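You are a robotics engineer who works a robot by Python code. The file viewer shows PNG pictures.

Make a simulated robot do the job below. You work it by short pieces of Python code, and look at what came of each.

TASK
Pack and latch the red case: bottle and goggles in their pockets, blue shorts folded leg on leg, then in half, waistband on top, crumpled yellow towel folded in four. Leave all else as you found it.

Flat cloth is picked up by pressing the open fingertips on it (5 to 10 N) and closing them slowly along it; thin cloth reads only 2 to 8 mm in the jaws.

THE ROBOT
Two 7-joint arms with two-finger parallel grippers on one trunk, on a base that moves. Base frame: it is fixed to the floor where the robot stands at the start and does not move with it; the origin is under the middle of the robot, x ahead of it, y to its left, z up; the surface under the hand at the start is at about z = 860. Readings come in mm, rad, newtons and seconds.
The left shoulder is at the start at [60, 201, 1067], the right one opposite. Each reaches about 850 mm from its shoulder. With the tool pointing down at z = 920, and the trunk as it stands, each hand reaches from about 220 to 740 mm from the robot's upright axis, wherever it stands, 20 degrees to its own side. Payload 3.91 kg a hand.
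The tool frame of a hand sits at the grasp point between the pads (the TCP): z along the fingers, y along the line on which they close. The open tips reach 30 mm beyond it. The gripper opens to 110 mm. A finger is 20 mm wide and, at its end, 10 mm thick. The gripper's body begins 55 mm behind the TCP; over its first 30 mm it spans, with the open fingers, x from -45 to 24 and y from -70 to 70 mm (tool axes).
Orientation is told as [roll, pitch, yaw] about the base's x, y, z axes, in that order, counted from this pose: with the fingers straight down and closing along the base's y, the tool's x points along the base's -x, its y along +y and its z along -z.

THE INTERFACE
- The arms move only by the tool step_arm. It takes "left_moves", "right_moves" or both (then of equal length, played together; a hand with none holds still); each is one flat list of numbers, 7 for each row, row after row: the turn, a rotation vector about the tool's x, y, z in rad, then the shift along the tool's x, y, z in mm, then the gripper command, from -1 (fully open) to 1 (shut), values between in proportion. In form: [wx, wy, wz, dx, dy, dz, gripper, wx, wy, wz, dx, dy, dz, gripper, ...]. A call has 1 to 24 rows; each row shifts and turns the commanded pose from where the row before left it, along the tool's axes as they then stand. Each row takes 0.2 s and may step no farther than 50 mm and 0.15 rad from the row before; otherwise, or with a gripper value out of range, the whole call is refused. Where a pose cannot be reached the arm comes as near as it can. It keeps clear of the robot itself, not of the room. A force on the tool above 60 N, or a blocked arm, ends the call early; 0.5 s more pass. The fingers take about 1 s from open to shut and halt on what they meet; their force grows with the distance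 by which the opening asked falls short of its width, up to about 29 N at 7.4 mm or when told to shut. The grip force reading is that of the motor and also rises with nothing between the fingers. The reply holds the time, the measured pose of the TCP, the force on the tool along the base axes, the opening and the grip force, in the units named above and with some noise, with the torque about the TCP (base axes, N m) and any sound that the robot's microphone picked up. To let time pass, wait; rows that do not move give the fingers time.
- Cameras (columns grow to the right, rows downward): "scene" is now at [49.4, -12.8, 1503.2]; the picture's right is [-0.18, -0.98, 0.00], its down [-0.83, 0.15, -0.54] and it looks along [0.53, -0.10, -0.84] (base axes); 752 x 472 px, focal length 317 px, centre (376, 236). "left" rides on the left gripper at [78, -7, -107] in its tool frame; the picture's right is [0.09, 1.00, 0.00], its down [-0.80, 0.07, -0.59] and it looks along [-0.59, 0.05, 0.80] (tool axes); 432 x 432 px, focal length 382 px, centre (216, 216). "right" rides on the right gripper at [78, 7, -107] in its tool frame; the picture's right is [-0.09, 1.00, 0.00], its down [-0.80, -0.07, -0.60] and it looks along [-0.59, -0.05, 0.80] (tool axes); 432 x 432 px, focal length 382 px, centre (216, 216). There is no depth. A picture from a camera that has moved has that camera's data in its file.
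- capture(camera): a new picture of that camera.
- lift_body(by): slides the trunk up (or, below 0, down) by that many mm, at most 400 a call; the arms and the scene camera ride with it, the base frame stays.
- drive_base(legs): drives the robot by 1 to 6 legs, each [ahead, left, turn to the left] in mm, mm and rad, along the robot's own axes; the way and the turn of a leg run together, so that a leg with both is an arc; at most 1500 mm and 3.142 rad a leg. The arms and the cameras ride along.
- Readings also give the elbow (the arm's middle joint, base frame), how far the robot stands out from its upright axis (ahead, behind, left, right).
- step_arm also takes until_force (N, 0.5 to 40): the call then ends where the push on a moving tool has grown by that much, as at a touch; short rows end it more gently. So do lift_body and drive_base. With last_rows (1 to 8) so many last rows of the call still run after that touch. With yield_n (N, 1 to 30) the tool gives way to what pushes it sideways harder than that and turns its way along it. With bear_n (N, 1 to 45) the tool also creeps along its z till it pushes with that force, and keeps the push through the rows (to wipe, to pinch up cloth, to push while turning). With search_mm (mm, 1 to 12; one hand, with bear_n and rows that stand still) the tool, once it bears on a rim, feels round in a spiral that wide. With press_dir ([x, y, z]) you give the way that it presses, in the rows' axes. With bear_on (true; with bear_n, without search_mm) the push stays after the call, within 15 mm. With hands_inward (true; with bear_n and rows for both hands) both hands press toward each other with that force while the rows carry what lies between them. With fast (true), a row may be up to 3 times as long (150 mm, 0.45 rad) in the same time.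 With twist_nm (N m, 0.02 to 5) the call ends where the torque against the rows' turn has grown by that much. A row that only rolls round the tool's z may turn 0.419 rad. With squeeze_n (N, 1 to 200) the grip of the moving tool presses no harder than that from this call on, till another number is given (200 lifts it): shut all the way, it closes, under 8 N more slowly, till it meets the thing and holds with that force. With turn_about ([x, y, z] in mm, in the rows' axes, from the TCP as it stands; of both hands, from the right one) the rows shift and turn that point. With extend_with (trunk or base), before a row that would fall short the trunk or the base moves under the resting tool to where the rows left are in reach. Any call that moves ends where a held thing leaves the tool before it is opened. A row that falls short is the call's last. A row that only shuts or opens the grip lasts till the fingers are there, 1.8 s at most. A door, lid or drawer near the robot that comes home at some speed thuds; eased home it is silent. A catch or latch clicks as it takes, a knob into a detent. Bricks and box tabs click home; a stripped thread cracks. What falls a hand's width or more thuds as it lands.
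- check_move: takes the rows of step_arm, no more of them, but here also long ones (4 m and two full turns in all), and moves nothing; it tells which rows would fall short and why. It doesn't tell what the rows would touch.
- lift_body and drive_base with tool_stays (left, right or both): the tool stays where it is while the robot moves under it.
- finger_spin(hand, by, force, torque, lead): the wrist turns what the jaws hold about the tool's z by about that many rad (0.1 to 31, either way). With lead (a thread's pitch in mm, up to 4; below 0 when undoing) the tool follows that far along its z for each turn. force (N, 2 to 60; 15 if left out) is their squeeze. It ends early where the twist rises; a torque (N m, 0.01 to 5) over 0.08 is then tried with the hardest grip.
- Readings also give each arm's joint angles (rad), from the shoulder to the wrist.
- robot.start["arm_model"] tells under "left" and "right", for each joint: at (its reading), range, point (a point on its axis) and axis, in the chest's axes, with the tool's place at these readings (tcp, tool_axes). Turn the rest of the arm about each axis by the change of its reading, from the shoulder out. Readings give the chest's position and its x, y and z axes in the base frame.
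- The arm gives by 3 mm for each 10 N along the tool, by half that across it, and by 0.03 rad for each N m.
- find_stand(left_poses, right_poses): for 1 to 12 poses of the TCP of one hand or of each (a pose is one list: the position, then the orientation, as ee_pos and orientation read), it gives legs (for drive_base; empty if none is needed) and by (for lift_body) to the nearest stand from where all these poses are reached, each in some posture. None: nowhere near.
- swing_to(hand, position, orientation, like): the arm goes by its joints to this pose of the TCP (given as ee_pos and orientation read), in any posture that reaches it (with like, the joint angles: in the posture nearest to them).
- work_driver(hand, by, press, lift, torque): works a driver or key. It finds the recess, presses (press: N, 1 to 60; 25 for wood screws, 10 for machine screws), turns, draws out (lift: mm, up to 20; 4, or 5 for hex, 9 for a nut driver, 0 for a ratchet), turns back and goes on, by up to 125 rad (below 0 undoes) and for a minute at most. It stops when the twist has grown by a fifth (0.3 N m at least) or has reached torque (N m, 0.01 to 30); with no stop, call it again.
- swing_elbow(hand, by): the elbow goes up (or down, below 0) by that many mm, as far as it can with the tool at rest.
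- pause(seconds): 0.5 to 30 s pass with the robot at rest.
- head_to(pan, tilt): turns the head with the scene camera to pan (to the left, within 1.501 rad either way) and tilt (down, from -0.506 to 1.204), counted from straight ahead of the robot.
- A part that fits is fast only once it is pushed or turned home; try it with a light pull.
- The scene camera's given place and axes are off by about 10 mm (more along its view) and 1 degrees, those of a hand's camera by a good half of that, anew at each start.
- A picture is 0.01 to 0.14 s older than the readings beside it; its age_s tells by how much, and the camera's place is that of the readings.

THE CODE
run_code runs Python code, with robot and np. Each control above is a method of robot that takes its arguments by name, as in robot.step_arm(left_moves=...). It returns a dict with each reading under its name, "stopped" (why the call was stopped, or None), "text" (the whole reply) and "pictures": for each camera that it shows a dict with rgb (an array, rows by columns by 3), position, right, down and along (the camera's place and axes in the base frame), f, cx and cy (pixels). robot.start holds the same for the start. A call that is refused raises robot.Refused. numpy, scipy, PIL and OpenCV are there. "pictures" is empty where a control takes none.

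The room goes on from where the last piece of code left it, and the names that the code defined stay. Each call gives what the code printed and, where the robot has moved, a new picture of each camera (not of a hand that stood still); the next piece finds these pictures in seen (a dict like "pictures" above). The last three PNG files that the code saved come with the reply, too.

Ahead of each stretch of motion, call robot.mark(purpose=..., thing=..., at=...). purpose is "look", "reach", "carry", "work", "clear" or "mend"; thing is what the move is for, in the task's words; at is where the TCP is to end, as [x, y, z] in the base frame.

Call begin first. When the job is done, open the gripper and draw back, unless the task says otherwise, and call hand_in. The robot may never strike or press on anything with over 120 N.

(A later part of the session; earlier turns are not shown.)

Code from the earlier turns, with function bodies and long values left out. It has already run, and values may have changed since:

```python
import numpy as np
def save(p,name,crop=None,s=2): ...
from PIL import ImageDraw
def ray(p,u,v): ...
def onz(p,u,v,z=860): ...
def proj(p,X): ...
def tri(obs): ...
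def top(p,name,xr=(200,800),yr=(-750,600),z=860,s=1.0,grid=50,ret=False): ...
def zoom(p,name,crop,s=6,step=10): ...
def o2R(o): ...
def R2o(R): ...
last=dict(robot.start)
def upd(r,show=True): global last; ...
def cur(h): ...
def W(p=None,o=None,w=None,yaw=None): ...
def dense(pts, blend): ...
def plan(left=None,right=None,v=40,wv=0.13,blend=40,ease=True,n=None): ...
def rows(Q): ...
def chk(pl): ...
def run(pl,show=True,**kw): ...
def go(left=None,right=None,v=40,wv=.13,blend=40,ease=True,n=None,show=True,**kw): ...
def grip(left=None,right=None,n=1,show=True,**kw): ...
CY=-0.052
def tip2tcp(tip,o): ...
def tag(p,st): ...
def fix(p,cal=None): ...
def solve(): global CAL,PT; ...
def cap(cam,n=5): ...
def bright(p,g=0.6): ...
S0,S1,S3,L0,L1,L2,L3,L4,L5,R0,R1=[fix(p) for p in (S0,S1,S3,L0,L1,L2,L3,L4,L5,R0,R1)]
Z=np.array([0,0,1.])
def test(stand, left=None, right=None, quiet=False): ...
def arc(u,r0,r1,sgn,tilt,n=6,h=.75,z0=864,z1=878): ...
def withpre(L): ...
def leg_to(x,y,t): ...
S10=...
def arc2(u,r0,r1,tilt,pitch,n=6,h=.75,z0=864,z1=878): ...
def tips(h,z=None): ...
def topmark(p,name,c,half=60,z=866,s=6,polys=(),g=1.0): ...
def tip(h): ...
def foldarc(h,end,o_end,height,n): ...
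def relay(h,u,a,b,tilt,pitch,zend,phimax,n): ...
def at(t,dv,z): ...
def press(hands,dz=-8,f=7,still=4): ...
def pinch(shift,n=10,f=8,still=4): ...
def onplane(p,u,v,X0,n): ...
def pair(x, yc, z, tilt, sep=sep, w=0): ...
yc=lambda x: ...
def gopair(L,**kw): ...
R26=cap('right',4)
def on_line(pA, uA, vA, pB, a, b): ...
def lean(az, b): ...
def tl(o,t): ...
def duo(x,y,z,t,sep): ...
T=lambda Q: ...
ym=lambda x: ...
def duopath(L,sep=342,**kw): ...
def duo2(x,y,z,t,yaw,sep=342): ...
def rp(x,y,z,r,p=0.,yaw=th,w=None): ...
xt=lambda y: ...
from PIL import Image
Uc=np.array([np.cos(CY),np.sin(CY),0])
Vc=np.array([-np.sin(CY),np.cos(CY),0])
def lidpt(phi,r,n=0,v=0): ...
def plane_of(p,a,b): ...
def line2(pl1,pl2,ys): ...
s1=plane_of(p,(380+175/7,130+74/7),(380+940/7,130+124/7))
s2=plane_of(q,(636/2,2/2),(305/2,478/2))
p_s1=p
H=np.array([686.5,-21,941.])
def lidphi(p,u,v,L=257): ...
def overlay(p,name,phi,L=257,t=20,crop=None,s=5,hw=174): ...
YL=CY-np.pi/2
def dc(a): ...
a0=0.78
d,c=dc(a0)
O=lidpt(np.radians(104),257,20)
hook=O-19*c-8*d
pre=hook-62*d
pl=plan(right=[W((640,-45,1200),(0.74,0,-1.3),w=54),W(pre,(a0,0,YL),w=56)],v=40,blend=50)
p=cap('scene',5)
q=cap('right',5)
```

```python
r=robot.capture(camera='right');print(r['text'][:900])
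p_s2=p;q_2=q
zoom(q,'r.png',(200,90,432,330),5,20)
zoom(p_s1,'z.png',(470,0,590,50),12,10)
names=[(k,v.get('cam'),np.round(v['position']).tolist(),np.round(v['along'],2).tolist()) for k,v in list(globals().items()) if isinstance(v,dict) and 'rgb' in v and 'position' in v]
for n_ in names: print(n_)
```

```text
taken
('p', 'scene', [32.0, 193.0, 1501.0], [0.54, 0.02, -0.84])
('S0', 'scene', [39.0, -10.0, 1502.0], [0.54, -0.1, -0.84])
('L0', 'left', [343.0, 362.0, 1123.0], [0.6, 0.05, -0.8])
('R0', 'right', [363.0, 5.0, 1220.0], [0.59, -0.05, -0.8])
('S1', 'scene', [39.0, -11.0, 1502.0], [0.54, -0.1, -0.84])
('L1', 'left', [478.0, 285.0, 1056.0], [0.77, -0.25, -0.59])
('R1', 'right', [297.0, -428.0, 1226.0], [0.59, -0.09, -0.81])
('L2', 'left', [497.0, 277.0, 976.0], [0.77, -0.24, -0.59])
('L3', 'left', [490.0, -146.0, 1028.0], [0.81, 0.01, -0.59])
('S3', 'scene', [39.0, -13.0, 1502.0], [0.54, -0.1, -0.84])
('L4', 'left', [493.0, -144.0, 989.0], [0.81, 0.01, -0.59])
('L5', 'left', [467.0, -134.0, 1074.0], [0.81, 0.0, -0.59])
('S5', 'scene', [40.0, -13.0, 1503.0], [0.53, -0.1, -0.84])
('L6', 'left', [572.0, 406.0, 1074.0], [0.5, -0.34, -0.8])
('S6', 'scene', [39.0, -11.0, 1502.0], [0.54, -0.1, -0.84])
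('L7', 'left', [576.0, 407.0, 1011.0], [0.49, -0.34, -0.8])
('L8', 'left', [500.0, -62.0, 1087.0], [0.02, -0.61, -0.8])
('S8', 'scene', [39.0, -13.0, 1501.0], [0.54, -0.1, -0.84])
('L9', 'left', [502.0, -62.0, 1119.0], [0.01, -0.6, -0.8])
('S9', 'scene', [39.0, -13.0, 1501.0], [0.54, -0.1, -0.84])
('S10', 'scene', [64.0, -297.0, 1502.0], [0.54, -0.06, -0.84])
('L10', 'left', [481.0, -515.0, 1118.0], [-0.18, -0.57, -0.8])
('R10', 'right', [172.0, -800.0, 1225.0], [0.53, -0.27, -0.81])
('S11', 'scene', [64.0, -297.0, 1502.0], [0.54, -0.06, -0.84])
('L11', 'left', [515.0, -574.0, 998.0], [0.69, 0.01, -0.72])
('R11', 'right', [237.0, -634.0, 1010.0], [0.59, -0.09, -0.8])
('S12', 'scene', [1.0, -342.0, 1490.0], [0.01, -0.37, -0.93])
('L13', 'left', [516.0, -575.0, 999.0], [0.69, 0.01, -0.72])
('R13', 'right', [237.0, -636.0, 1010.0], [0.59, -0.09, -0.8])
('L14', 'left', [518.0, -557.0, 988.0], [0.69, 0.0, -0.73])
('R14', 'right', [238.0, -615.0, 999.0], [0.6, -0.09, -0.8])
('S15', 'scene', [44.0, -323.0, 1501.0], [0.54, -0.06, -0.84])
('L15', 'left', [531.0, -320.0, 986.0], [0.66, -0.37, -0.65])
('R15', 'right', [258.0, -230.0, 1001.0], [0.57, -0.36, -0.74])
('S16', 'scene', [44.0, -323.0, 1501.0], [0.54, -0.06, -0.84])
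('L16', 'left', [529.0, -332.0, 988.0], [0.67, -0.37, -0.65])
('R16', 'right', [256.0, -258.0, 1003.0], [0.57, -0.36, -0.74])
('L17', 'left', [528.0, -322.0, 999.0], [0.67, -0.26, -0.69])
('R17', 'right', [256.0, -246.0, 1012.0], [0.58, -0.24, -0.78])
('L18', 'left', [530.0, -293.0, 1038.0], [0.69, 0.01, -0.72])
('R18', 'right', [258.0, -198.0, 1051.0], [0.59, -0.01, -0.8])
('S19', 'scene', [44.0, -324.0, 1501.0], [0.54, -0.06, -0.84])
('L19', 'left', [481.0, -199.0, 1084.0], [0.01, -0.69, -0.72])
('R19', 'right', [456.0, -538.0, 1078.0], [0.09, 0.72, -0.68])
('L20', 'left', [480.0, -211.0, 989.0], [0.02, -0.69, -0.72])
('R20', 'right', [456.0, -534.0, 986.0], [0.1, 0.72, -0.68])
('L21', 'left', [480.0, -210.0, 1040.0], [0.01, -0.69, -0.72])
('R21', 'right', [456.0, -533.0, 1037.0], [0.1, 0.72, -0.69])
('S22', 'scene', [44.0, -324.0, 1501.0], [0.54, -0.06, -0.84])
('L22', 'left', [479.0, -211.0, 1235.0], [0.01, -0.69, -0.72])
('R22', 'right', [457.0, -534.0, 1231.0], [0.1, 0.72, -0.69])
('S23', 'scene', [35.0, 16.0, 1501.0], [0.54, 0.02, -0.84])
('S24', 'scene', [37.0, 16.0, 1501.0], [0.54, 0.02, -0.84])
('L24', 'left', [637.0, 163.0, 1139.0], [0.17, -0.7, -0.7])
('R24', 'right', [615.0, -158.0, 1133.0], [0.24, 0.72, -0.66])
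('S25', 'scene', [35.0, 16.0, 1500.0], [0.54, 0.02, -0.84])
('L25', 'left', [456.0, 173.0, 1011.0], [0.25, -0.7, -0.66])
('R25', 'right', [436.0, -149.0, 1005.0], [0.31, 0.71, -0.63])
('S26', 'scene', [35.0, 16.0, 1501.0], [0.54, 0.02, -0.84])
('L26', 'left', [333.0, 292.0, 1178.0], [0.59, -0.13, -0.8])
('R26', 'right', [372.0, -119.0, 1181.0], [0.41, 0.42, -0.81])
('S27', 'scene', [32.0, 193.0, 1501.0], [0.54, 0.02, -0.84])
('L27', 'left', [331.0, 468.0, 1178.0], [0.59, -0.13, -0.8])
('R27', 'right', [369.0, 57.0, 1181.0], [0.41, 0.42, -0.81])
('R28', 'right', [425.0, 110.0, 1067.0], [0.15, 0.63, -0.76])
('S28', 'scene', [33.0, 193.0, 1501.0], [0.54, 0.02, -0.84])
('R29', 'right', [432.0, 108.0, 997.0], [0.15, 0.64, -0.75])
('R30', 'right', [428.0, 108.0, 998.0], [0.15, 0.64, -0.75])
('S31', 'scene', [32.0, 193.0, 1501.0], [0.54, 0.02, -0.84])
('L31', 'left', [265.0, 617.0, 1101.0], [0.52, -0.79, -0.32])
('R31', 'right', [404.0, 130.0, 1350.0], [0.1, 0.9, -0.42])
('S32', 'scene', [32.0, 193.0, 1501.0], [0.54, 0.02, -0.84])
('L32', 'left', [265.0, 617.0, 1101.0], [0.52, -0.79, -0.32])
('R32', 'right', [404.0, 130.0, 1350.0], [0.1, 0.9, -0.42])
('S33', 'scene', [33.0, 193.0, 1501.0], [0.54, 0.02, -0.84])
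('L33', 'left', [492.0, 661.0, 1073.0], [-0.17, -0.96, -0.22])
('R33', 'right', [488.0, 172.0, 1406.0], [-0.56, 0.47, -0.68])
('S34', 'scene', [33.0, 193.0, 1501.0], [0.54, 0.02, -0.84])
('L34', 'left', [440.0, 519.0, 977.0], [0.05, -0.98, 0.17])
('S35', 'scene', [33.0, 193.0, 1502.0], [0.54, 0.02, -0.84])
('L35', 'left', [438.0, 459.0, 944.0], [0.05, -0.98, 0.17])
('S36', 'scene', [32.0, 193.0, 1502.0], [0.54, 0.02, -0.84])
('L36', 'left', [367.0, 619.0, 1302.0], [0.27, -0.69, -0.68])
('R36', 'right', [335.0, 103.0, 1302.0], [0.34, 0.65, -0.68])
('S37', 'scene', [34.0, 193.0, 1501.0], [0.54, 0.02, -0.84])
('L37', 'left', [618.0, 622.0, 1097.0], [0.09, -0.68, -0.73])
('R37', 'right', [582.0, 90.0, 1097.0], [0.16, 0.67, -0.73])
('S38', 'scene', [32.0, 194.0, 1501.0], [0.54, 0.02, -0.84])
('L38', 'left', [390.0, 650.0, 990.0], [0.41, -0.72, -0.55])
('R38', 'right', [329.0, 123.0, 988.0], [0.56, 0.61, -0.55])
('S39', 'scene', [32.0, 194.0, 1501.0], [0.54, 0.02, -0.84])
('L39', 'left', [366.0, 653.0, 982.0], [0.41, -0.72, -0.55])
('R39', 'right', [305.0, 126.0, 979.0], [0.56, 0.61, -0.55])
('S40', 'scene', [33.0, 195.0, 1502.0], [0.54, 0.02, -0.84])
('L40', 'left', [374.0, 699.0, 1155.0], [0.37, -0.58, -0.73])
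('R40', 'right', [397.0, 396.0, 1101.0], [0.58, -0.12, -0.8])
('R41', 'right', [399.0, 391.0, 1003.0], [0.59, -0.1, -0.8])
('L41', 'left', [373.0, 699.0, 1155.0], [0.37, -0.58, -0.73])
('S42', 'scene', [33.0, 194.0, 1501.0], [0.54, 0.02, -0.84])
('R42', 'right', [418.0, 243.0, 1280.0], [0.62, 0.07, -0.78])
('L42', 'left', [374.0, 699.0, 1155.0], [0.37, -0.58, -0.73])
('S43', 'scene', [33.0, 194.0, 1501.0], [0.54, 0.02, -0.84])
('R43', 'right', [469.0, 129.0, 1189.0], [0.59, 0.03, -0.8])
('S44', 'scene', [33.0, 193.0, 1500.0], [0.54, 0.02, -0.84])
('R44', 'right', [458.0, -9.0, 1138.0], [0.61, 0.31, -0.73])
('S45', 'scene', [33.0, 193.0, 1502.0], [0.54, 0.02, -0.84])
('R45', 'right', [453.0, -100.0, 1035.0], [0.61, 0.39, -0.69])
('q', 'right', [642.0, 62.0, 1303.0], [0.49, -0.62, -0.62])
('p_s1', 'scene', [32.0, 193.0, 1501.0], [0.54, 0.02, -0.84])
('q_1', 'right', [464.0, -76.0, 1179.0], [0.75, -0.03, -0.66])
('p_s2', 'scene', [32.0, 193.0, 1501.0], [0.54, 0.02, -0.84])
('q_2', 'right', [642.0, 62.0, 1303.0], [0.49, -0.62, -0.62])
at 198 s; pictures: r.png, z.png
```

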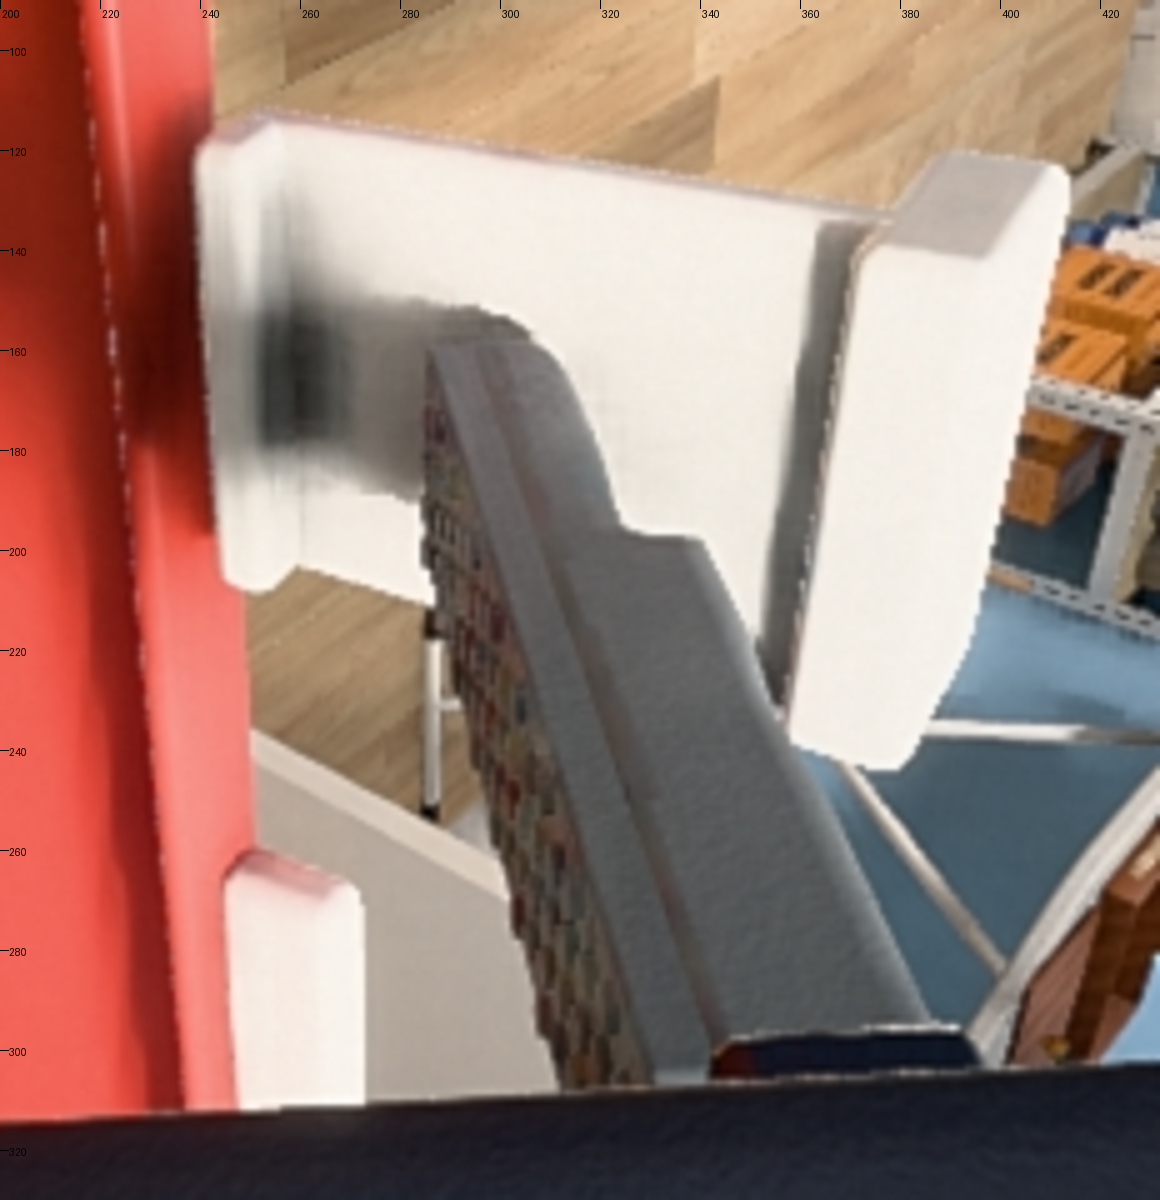

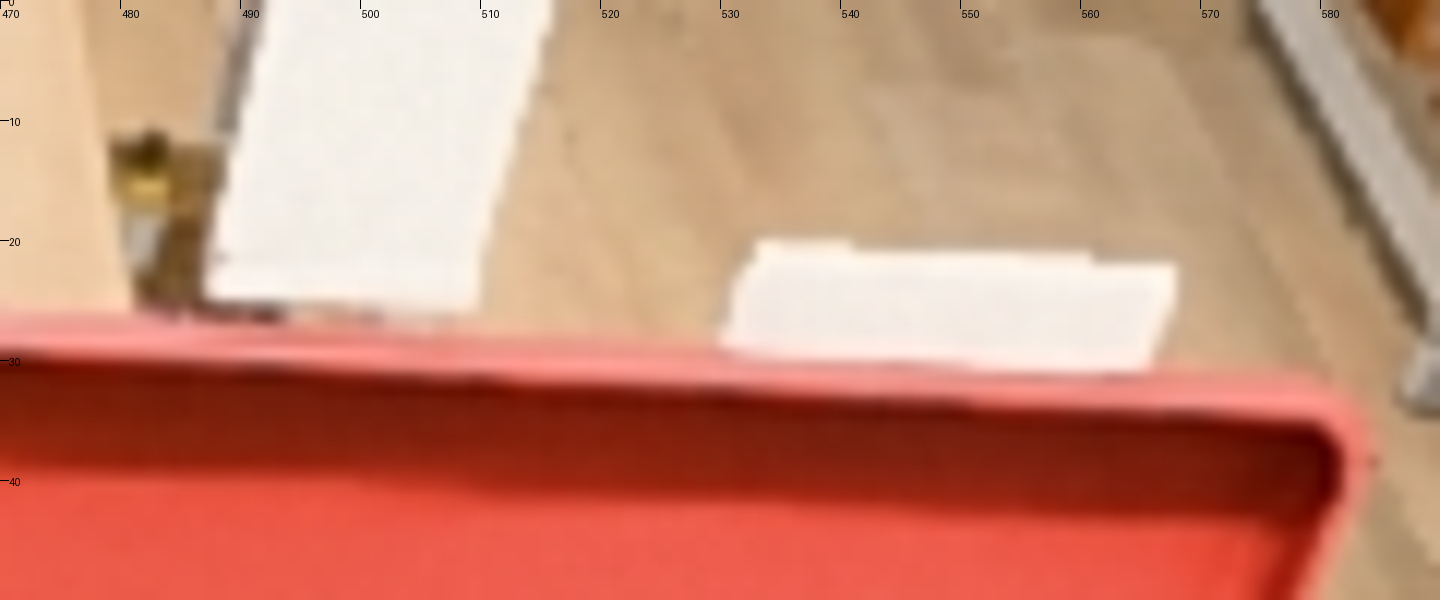

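```python
def crop_at(p,X,hw=60,hh=40,s=6):
    u,v=proj(p,np.array(X,float));return (int(u-hw),max(0,int(v-hh)),int(u+hw),max(0,int(v-hh))+2*hh)
ims=[]
for nm in ('S0','S10','S23','S45','p_s1','p_s2'):
    P=globals()[nm];cr=crop_at(P,(750,-55,1205),60,25)
    zoom(P,'tmp.png',cr,6,10);ims.append(Image.open('tmp.png').copy());print(nm,cr)
M=Image.new('RGB',(1440,900))
for i,im in enumerate(ims): M.paste(im,((i%2)*720,(i//2)*300))
M.save('m.png')
for nm,a,b in (('hasp base L',(487,24.5),(240,119)),('hasp base R',(509.5,26),(245,207)),('tab top L',(533,20),(268,266)),('tab base L',(530,29),(245,264))):
    X,e=tri([(p_s1,*a),(q_2,*b)]);Y=X-H;print(nm,np.round(X,1),e,'r',round(np.hypot(Y@Uc,Y@Z),1),'phi',round(np.degrees(np.arctan2(Y@Z,-Y@Uc)),1),'v',round(Y@Vc,1))
c_=cur('right');R_=o2R(c_[3:6]);print('far tip inner/outer',c_[:3]+30*R_[:,2]+27.8*R_[:,1],c_[:3]+30*R_[:,2]+37.8*R_[:,1])
print(last['right_wrist_force'],last['right_moment'])
```

```text
S0 (275, 0, 395, 50)
S10 (155, 6, 275, 56)
S23 (366, 0, 486, 50)
S45 (454, 0, 574, 50)
p_s1 (454, 0, 574, 50)
p_s2 (454, 0, 574, 50)
hasp base L [ 743.5   -2.5 1199.8] [array([ 0.6, -0.4]), array([-1.3, -2.7])] r 264.8 phi 102.2 v 21.5
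hasp base R [ 741.5  -46.8 1199.2] [array([ 0.4, -0.4]), array([-1.3, -1.3])] r 264.3 phi 102.3 v -22.9
tab top L [ 749.5  -90.7 1206. ] [array([-0.4,  0.6]), array([1.8, 1.3])] r 273.2 phi 104.1 v -66.4
tab base L [ 742.   -89.2 1194.3] [array([ 0.2, -0.2]), array([-0.6, -0.5])] r 260.1 phi 103.1 v -65.2
far tip inner/outer [ 745.493  -24.803 1218.52 ] [ 752.625  -25.225 1225.517]
[-3.0, 0.7, -3.0] [-0.13, -0.02, -0.12]
at 198 s; pictures: tmp.png, m.png
```

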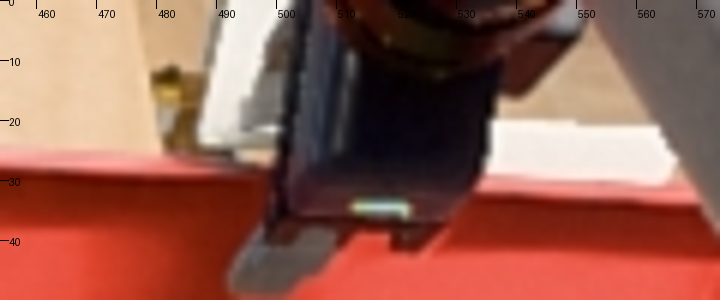

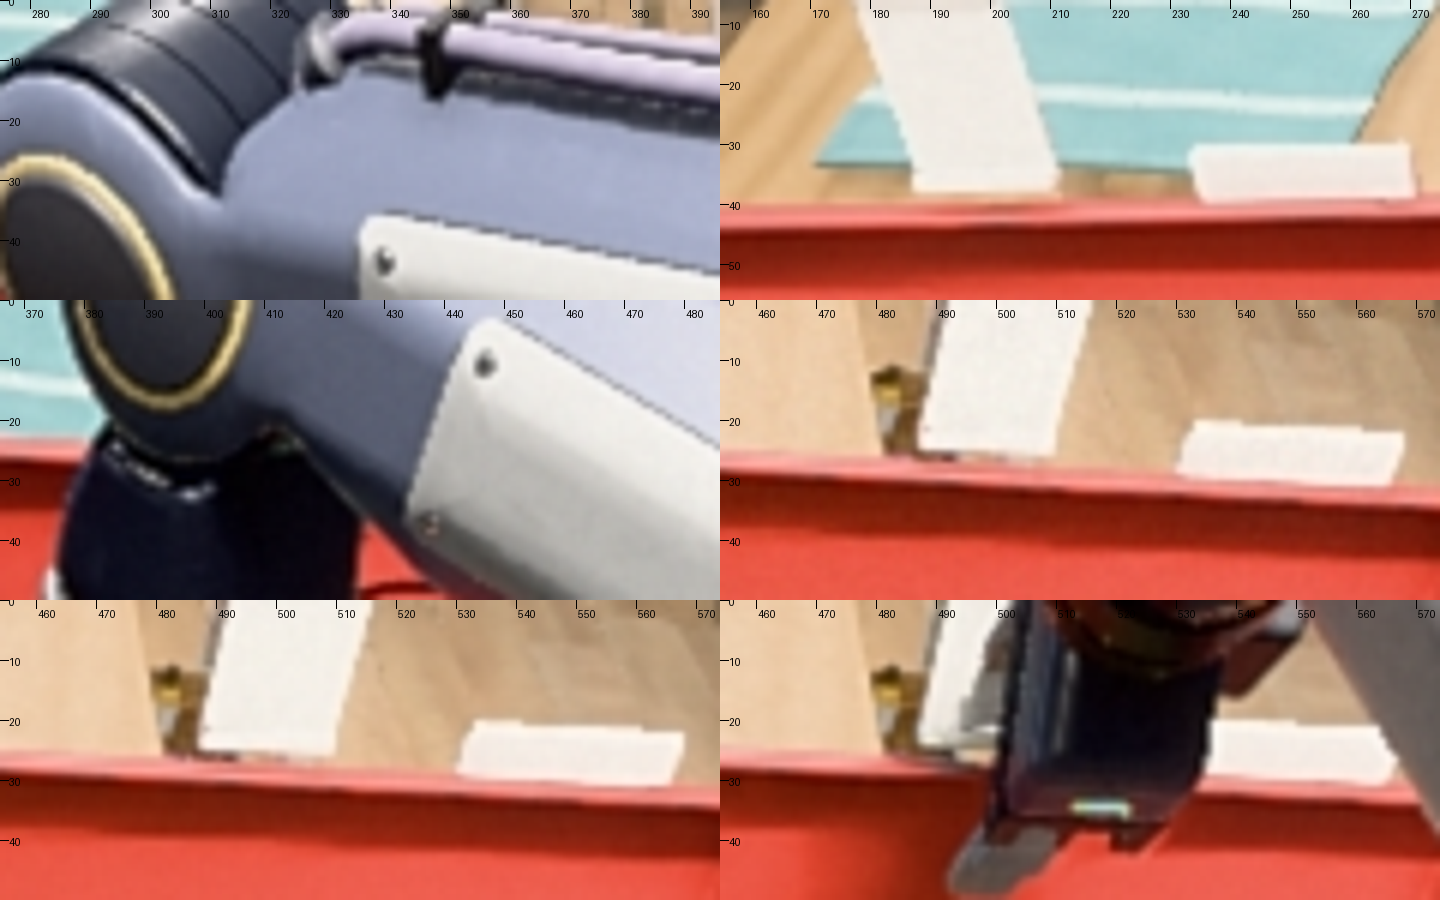

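```python
d,c=dc(a0)
To=np.array([755,-124.5,1204.5])
hook=To-20*c-16*d;pre=hook-38*d
print(hook,pre)
robot.mark(purpose='reach',thing="grip tab of the red case's lid",at=[float(x) for x in hook])
pl=plan(right=[W((692,-30,1217),w=54),W((692,-85,1222),w=52),W(pre,(a0,0,YL),w=50)],v=30,blend=14)
chk(pl);run(pl)
p_s3=p=cap('scene',5)
q_3=q=cap('right',6);zoom(q,'r.png',(0,0,432,432),2.6,20)
```

```text
[ 729.564 -123.176 1201.809] [ 702.875 -121.787 1228.824]
rows 5 every row is in reach
t 199.4 stopped: None
  left [418.9, 619.0, 1060.4] [0.106, -0.098, -1.203] F [-0.2, 0.2, -0.2] w 59.9 gf 0.1
  right [703.3, -122.0, 1229.8] [0.787, -0.004, -1.62] F [0.0, 1.1, -1.5] w 49.7 gf 0.1
  >> right joints allow a turn about the tool's z of: [1.396, -4.712] | stops so far: 1
at 199 s; pictures: scene, right, r.png
```

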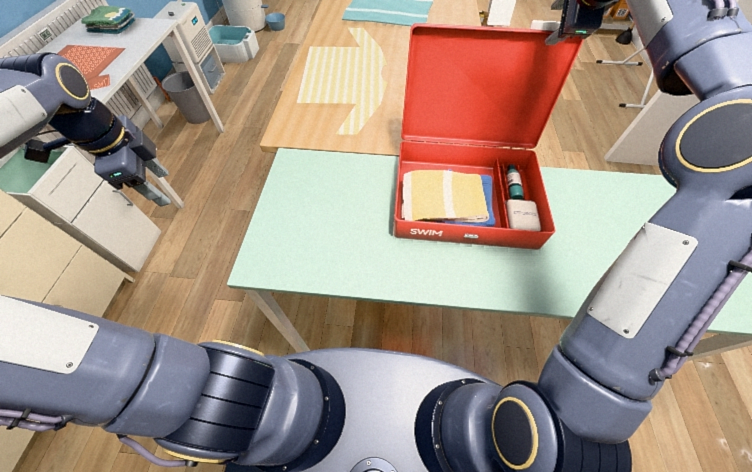

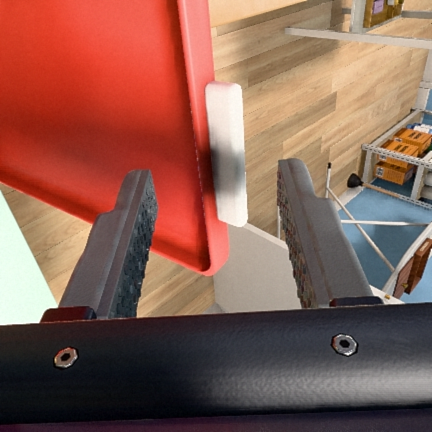

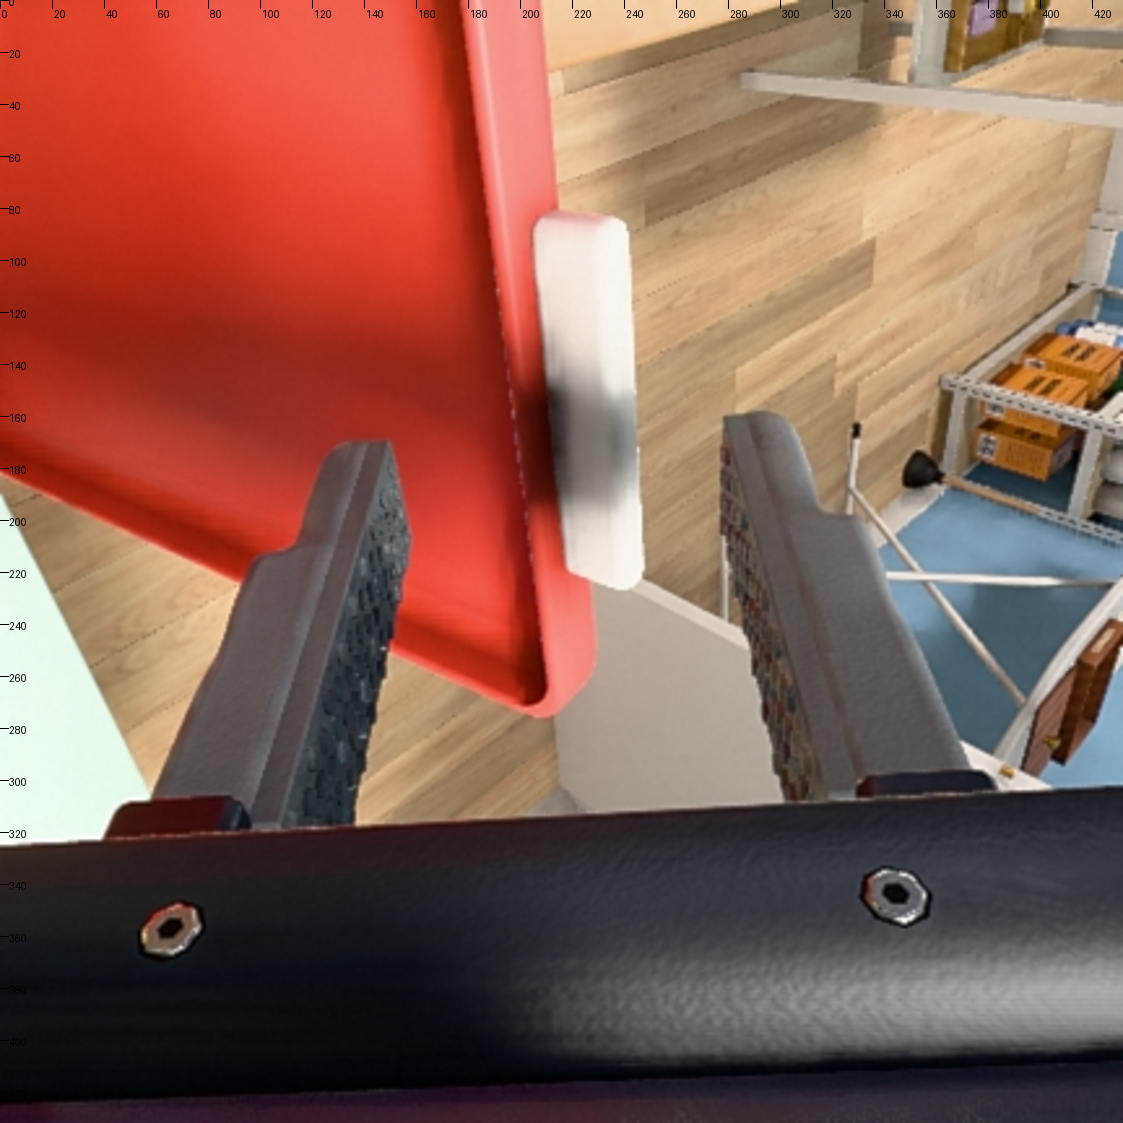

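```python
zoom(q_2,'a.png',(225,245,290,315),12,10);zoom(q_3,'b.png',(185,65,250,135),12,10)
M=Image.new('RGB',(1560,840));M.paste(Image.open('a.png'),(0,0));M.paste(Image.open('b.png'),(780,0));M.save('m.png')
zoom(q_3,'c.png',(180,190,260,290),9,10)
import os;os.remove('a.png');os.remove('b.png')
```

```text
at 199 s; pictures: m.png, c.png
```

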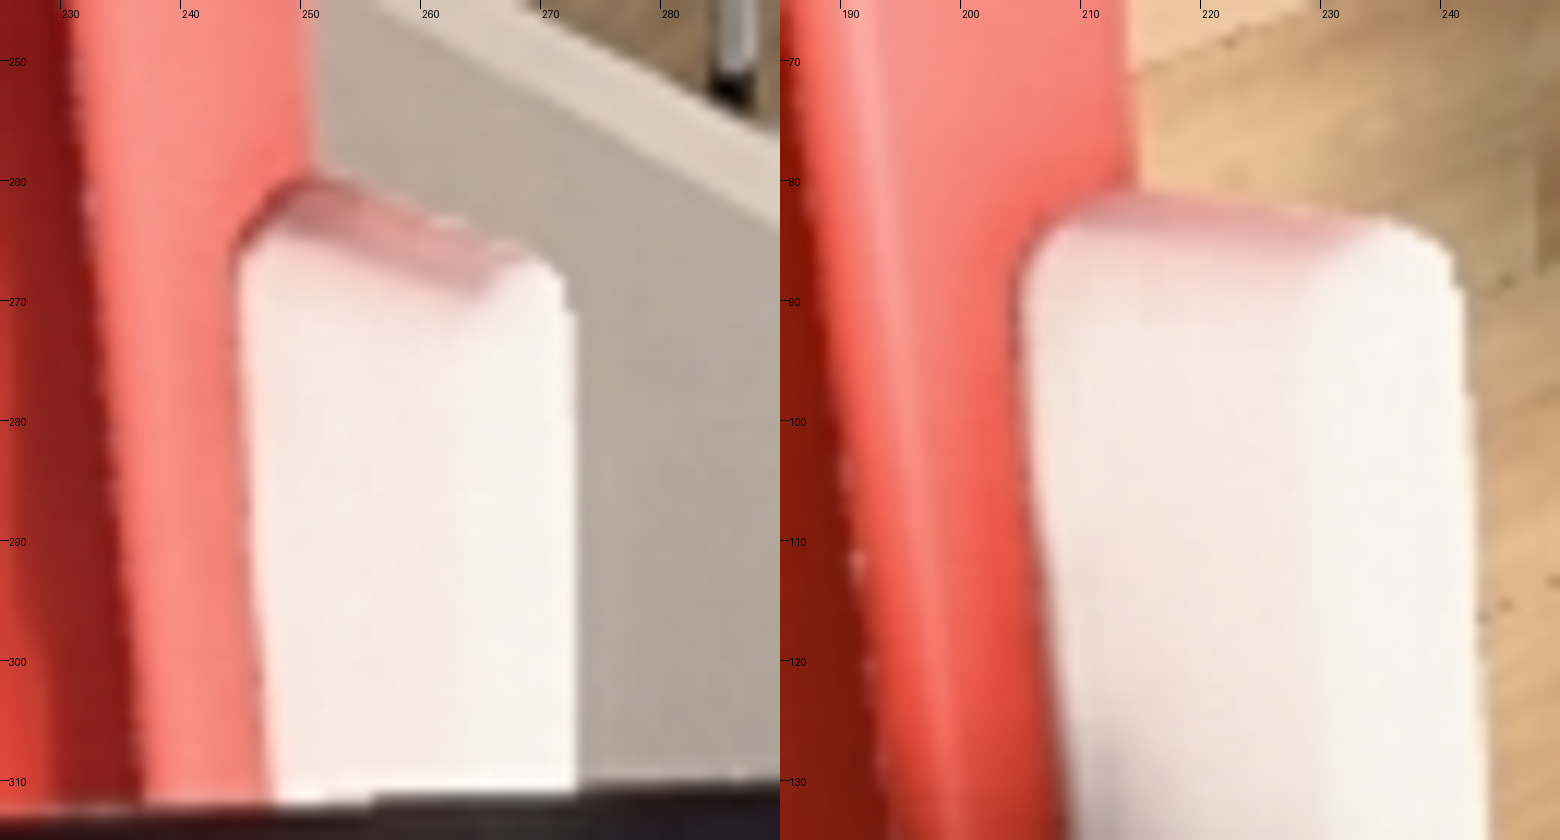

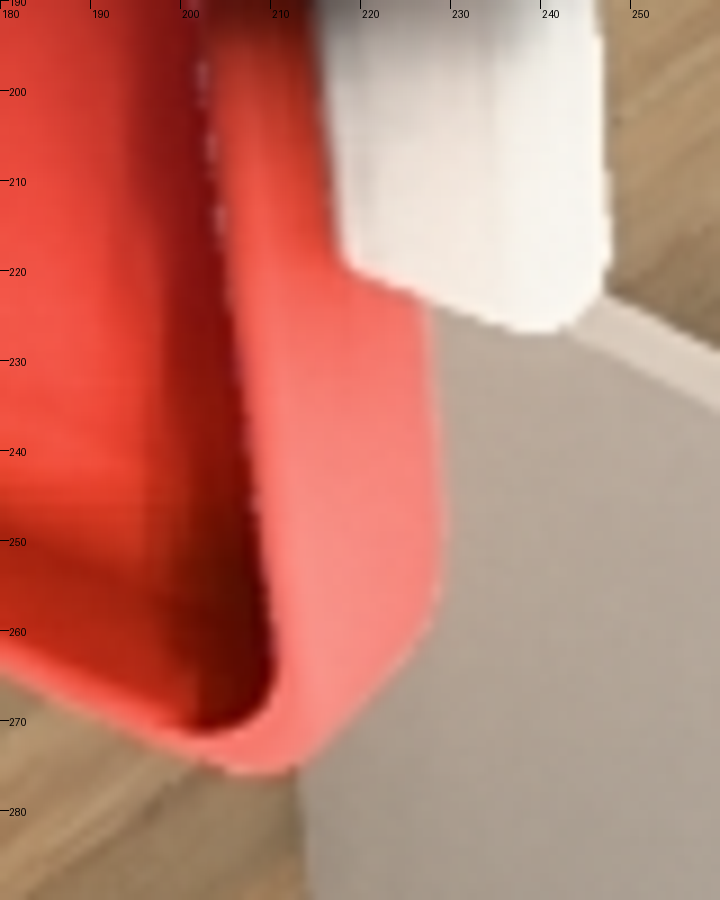

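```python
def rep(nm,X,e=None):
    Y=X-H;print(nm,np.round(X,1),e,'r',round(np.hypot(Y@Uc,Y@Z),1),'phi',round(np.degrees(np.arctan2(Y@Z,-Y@Uc)),1),'v',round(Y@Vc,1))
for nm,a,b in (('outer base',(251,259.5),(214,80.3)),('inner base',(244.5,266),(204.5,87)),('outer top',(272.5,267.5),(241.5,84.5)),('inner top',(264,272),(229,89))):
    rep(nm,*tri([(q_2,*a),(q_3,*b)]))
rep('inner top + scene',*tri([(q_2,264,272),(q_3,229,89),(p_s1,533,20.7),(S10,232.7,30.7)]))
rep('inner base + scene',*tri([(q_2,244.5,266),(q_3,204.5,87),(p_s1,530.3,28.8),(S10,234,39)]))
rep('right inner top',*tri([(q_3,237.5,228),(p_s1,568,22.5),(S10,270,30.7)]))
rep('right inner base',*tri([(q_3,217.8,219.5),(p_s1,565.7,30.8),(S10,271,38.8)]))
# lid's rim: inner edge of the front wall
a=plane_of(q_3,(186,75),(209,250))
for P,e in ((p_s1,((470,30),(575,35))),(S10,((160,44.3),(270,42.6)))):
    for X in line2(a,plane_of(P,*e),[-120]): rep('rim inner edge',X)
a=plane_of(q_3,(213.5,70),(229,245))
for P,e in ((p_s1,((470,26),(575,31))),(S10,((160,40),(225,39.2)))):
    for X in line2(a,plane_of(P,*e),[-120]): rep('lid outer edge',X)
rep('hinge right end',*tri([(q_2,32.5,256),(p_s1,534.5,149.5)]))
for nm in ('R28','R29','R43','R44','R45','R42','R27','L26','R26'):
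    P=globals()[nm];print(nm,np.round(proj(P,np.array([427,-9,907.]))),np.round(np.linalg.norm(np.array([427,-9,907.])-P['position'])))
for k,P in list(globals().items()):
    if isinstance(P,dict) and 'rgb' in P and P.get('cam')!='scene':
        X=np.array([427,-9,907.]);uv=proj(P,X)
        if (X-P['position'])@P['along']>0 and 0<uv[0]<432 and 0<uv[1]<330 and P['position'][0]<420: print('sees catch',k,np.round(uv),np.round(np.linalg.norm(X-P['position'])))
```

```text
outer base [ 747.5  -91.7 1192.8] [array([-1.6,  0.2]), array([ 2.2, -0.4])] r 260.0 phi 104.4 v -67.4
inner base [ 742.1  -92.7 1192.6] [array([-1.7,  0.3]), array([ 2.4, -0.5])] r 258.4 phi 103.3 v -68.7
outer top [ 750.7  -92.4 1205.5] [array([-1.8,  0.2]), array([ 2.5, -0.4])] r 273.0 phi 104.4 v -68.0
inner top [ 745.3  -92.7 1203.8] [array([-2.1,  0.3]), array([ 2.9, -0.5])] r 270.1 phi 103.4 v -68.5
inner top + scene [ 742.9  -89.8 1207.3] [array([-0.2,  2.3]), array([ 4.7, -4. ]), array([0.1, 0.7]), array([-0. ,  0.4])] r 273.0 phi 102.7 v -65.8
inner base + scene [ 739.2  -89.2 1195.5] [array([-1.9,  1.3]), array([ 1.1, -5.4]), array([ 0.4, -0. ]), array([ 0.3, -0.3])] r 260.6 phi 102.4 v -65.4
right inner top [ 738.7 -158.8 1207.4] [array([ 3.2, -1.8]), array([0.9, 0.9]), array([-0.8, -0. ])] r 272.9 phi 102.5 v -134.9
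right inner base [ 735.8 -158.6 1194.6] [array([ 0.5, -0.5]), array([0.2, 0.3]), array([-0.2, -0.2])] r 259.8 phi 102.5 v -134.8
rim inner edge [ 732.1 -120.  1190.7] None r 254.8 phi 101.5 v -96.5
rim inner edge [ 733.  -120.  1189.5] None r 253.8 phi 101.7 v -96.4
lid outer edge [ 745.9 -120.  1192. ] None r 259.1 phi 104.4 v -95.8
lid outer edge [ 747.8 -120.  1190. ] None r 257.7 phi 104.9 v -95.7
hinge right end [ 679.6 -191.5  939.7] [array([0.2, 0.3]), array([-0.1,  0. ])] r 2.4 phi -148.1 v -170.7
R28 [  -33. -1366.] 199.0
R29 [1379. 7464.] 148.0
R43 [-135. -111.] 317.0
R44 [ -72. -130.] 233.0
R45 [ 203. -199.] 159.0
R42 [-212.   -1.] 450.0
R27 [ 65. -81.] 288.0
L26 [-118.  167.] 416.0
R26 [266. 128.] 300.0
sees catch P [266. 128.] 300.0
sees catch R0 [207.  40.] 320.0
sees catch R26 [266. 128.] 300.0
sees catch L31 [ 93. 219.] 675.0
sees catch L32 [ 93. 219.] 675.0
sees catch L36 [164. 314.] 744.0
at 199 s; pictures: none, as the robot has not moved
```

```python
zoom(R0,'a.png',(160,10,260,80),7,10);zoom(R26,'b.png',(215,90,315,160),7,10)
M=Image.new('RGB',(1400,490));M.paste(Image.open('a.png'),(0,0));M.paste(Image.open('b.png'),(700,0));M.save('m.png')
os.remove('a.png');os.remove('b.png')
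```

```text
at 199 s; pictures: m.png
```

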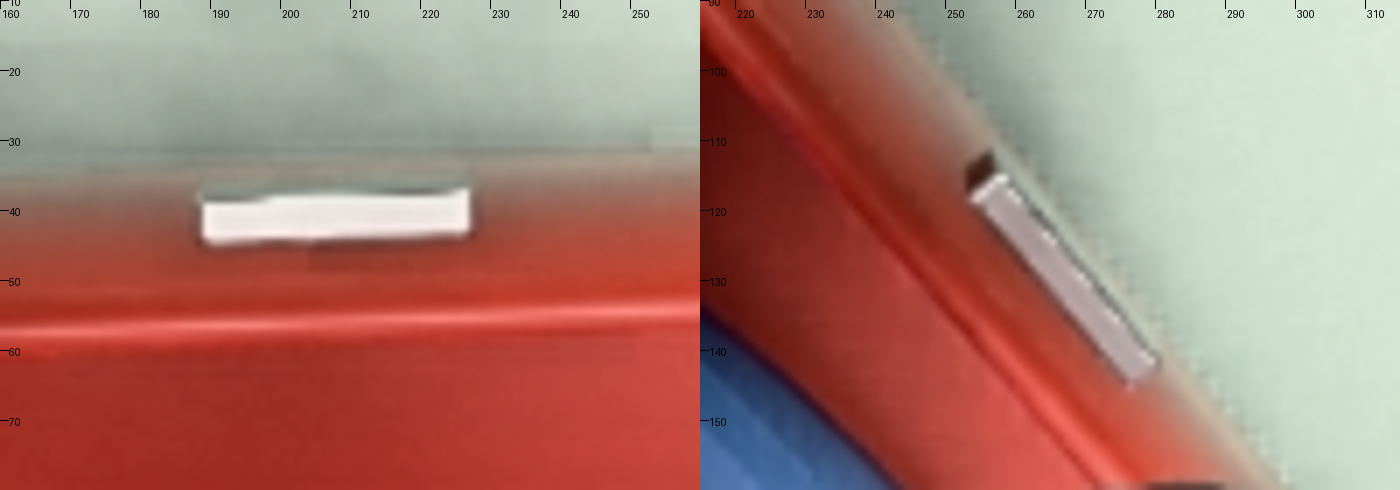

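```python
H=np.array([687.5,-21,941.]);d,c=dc(a0);vT=-100
def cage(phid,w,e_far=None,e_low=None,gap=0):
    phi=np.radians(phid)
    if e_far is not None: return lidpt(phi,273,12,vT)+(e_far-30)*d-(w/2-gap)*c
    return lidpt(phi,273,5,vT)+(e_low-30)*d+(w/2-gap)*c
hook=cage(101.6,44,e_far=20,gap=5)
keys=[(101.6,44,dict(e_far=19)),(96,38,dict(e_far=19)),(90,32,dict(e_far=19)),(82,31,dict(e_far=19)),(73,31,dict(e_far=19,gap=2)),(63,31,dict(e_far=20,gap=5)),
      (53,31,dict(e_far=21,gap=8)),(43,31,dict(e_low=22,gap=4)),(33,31,dict(e_low=22,gap=3)),(24,32,dict(e_low=20,gap=1)),(15,36,dict(e_low=16)),(6,38,dict(e_low=13))]
WP=[W(cage(ph,w,**k),(a0,0,YL),w=w) for ph,w,k in keys]
for (ph,w,k),x in zip(keys,WP): print(ph,np.round(x[:3],1),'R',round(np.hypot((x[:3]-H)@Uc,(x[:3]-H)@Z),1))
print('hook',hook)
t_=test(tuple(last['robot x, y, heading']),right=[(hook,(a0,0,YL),44)]+[(x[:3],x[3:6],x[6]) for x in WP])
assert 'every row' in t_
robot.mark(purpose='reach',thing="grip tab of the red case's lid",at=[float(x) for x in hook])
go(right=[W(hook,(a0,0,YL),w=46)],v=16)
q_4=cap('right',3);zoom(q_4,'r.png',(0,0,432,432),2,20)
```

```text
101.6 [ 725.5 -123.1 1198.4] R 261.0
96 [ 701.5 -121.9 1205.7] R 265.4
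90 [ 675.2 -120.5 1210.6] R 269.7
82 [ 637.5 -118.5 1209.9] R 272.6
73 [ 596.7 -116.4 1203.9] R 276.5
63 [ 554.7 -114.2 1189.4] R 279.3
53 [ 516.2 -112.2 1167.4] R 280.9
43 [ 488.9 -110.8 1144.6] R 281.0
33 [ 459.6 -109.3 1108.4] R 278.8
24 [ 438.9 -108.2 1074.3] R 277.8
15 [ 423.2 -107.4 1039.1] R 277.4
6 [ 413.2 -106.9 1000. ] R 275.8
hook [ 729.769 -123.335 1201.164]
(-5.1, 182.9, -0.058) every row is in reach
t 200.6 stopped: None
  left [418.9, 619.0, 1060.4] [0.106, -0.098, -1.203] F [-0.2, 0.2, -0.4] w 59.9 gf 0.1
  right [730.4, -123.6, 1201.3] [0.78, 0.005, -1.621] F [0.2, 0.8, -1.2] w 46.6 gf 0.0
  >> right joints allow a turn about the tool's z of: [1.396, -4.712] | stops so far: 1
at 201 s; pictures: scene, right, r.png
```

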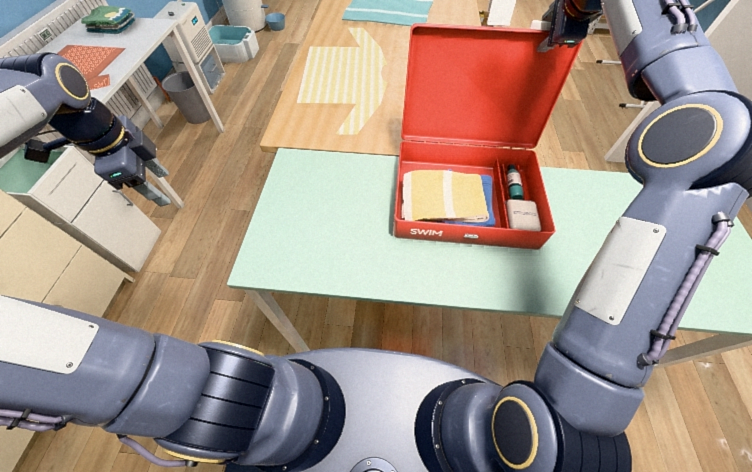

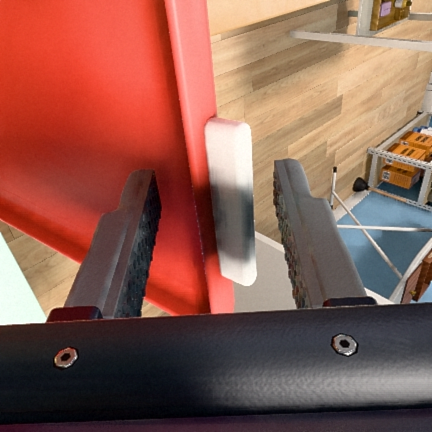

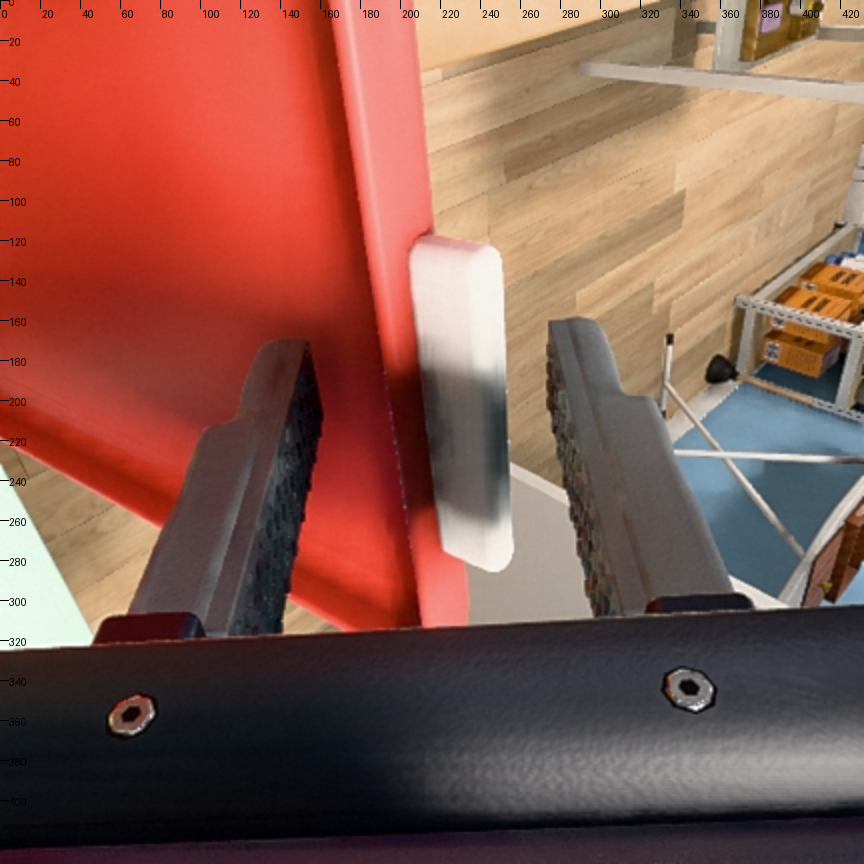

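```python
c_=cur('right');R_=o2R(c_[3:6])
for nm,obs in (('outer top L',[(q_2,272.5,267.5),(q_3,241.5,84.5),(q_4,250,123)]),('outer top L 3-4',[(q_3,241.5,84.5),(q_4,250,123)]),('inner base L',[(q_2,244.5,266),(q_3,204.5,87),(q_4,204.5,124)]),('inner base R',[(q_3,217.8,219.5),(q_4,221.5,275)]),('outer top R',[(q_3,248,222),(q_4,257,279)])):
    X,e=tri(obs);rep(nm,X,e);print('   tool',np.round(R_.T@(X-c_[:3]),1))
print(proj(q_4,lidpt(np.radians(101.6),273,12,-67)),proj(q_4,lidpt(np.radians(101.6),273,12,-135)))
for s in (-1,1): print(proj(q_4,c_[:3]+R_@[10,s*23.3,30]),proj(q_4,c_[:3]+R_@[7,s*23.3,30]))
```

```text
outer top L [ 750.5  -92.5 1205.2] [array([-2.4,  0.3]), array([ 1.6, -0.2]), array([ 2.1, -0.5])] r 272.5 phi 104.2 v -68.1
   tool [32.1 15.8 10.4]
outer top L 3-4 [ 749.5  -92.2 1205.3] [array([-0.,  0.]), array([ 0., -0.])] r 272.3 phi 103.9 v -67.9
   tool [32.3 15.1  9.6]
inner base L [ 741.8  -92.5 1192.6] [array([-2.1,  0.4]), array([ 1.8, -0.7]), array([1.3, 0.2])] r 258.2 phi 103.0 v -68.6
   tool [31.6  0.7 13.2]
inner base R [ 736.2 -159.5 1194. ] [array([0.4, 0. ]), array([-0.5, -0. ])] r 259.1 phi 102.4 v -135.8
   tool [-35.6   0.4  10.4]
outer top R [ 744.7 -160.5 1206.8] [array([0.1, 0. ]), array([-0.1, -0. ])] r 273.5 phi 103.6 v -136.3
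   tool [-36.1  15.5   7.3]
[253.917 119.665] [258.939 272.867]
[152.975 162.864] [154.34  169.378]
[269.325 154.017] [269.36  160.746]
at 201 s; pictures: none, as the robot has not moved
```

```python
robot.mark(purpose='work',thing="red case's lid",at=[float(x) for x in cage(0,38,e_low=12)])
go(right=WP[:6],v=22,blend=20)
q_5=cap('right',3);zoom(q_5,'r.png',(0,0,432,432),2,20)
```

```text
t 203.0 stopped: None
  left [418.8, 618.9, 1060.5] [0.106, -0.098, -1.203] F [-0.2, 0.0, -0.2] w 59.9 gf 0.1
  right [554.3, -114.5, 1189.2] [0.78, -0.005, -1.621] F [0.0, 1.5, -1.3] w 31.3 gf 0.1
  >> right joints allow a turn about the tool's z of: [1.222, -5.061] | stops so far: 1
at 203 s; pictures: scene, right, r.png
```

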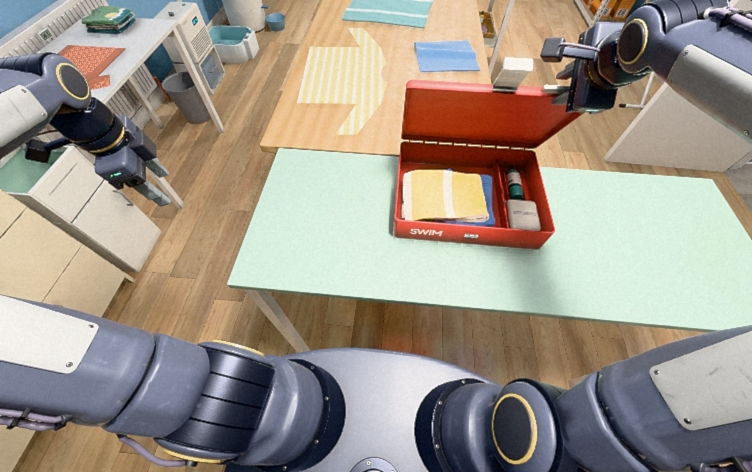

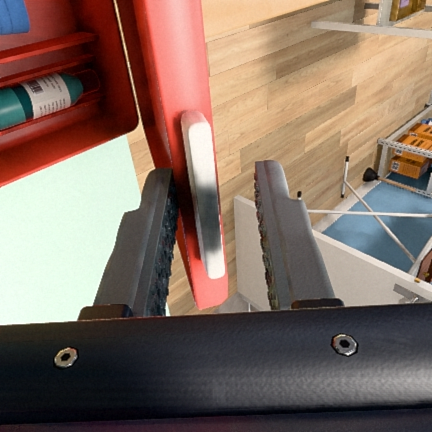

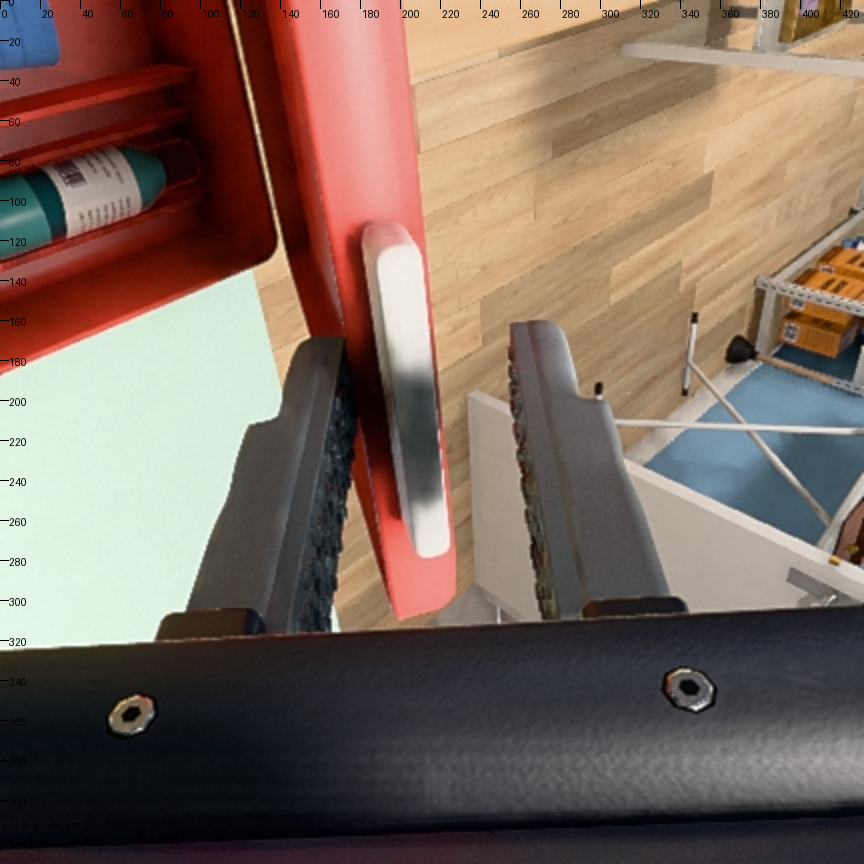

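```python
def onv(P,u,v,vv):
    o,dd=ray(P,u,v);o=np.array(o);s=(vv-(o-H)@Vc)/(dd@Vc);return o+s*dd
c_=cur('right');R_=o2R(c_[3:6])
for nm,uv,vv in (('outer top L',(209.5,123),-68),('inner top L',(189,123.5),-68),('inner top R',(209,279),-136),('outer top R',(225,277),-136)):
    X=onv(q_5,*uv,vv);rep(nm,X);print('  tool',np.round(R_.T@(X-c_[:3]),1))
    if nm=='inner top L': rr=np.hypot((X-H)@Uc,(X-H)@Z)
p_s5=cap('scene',4);zoom(p_s5,'z.png',(390,20,620,160),6)
if abs(rr-273)<4:
    go(right=WP[6:],v=24,blend=20)
    q_6=cap('right',4);zoom(q_6,'r.png',(0,0,432,432),2.5,20)
```

```text
outer top L [ 566.   -82.8 1181.7] None r 268.1 phi 63.9 v -68.0
  tool [32.3  2.  12.4]
inner top L [ 561.8  -82.6 1176.2] None r 265.1 phi 62.5 v -68.0
  tool [32.4 -4.8 13.3]
inner top R [ 555.  -150.3 1180. ] None r 269.9 phi 62.3 v -136.0
  tool [-35.7  -4.8   8.5]
outer top R [ 560.3 -150.6 1184.3] None r 271.4 phi 63.7 v -136.0
  tool [-35.7   2.    9.1]
at 203 s; pictures: z.png
```

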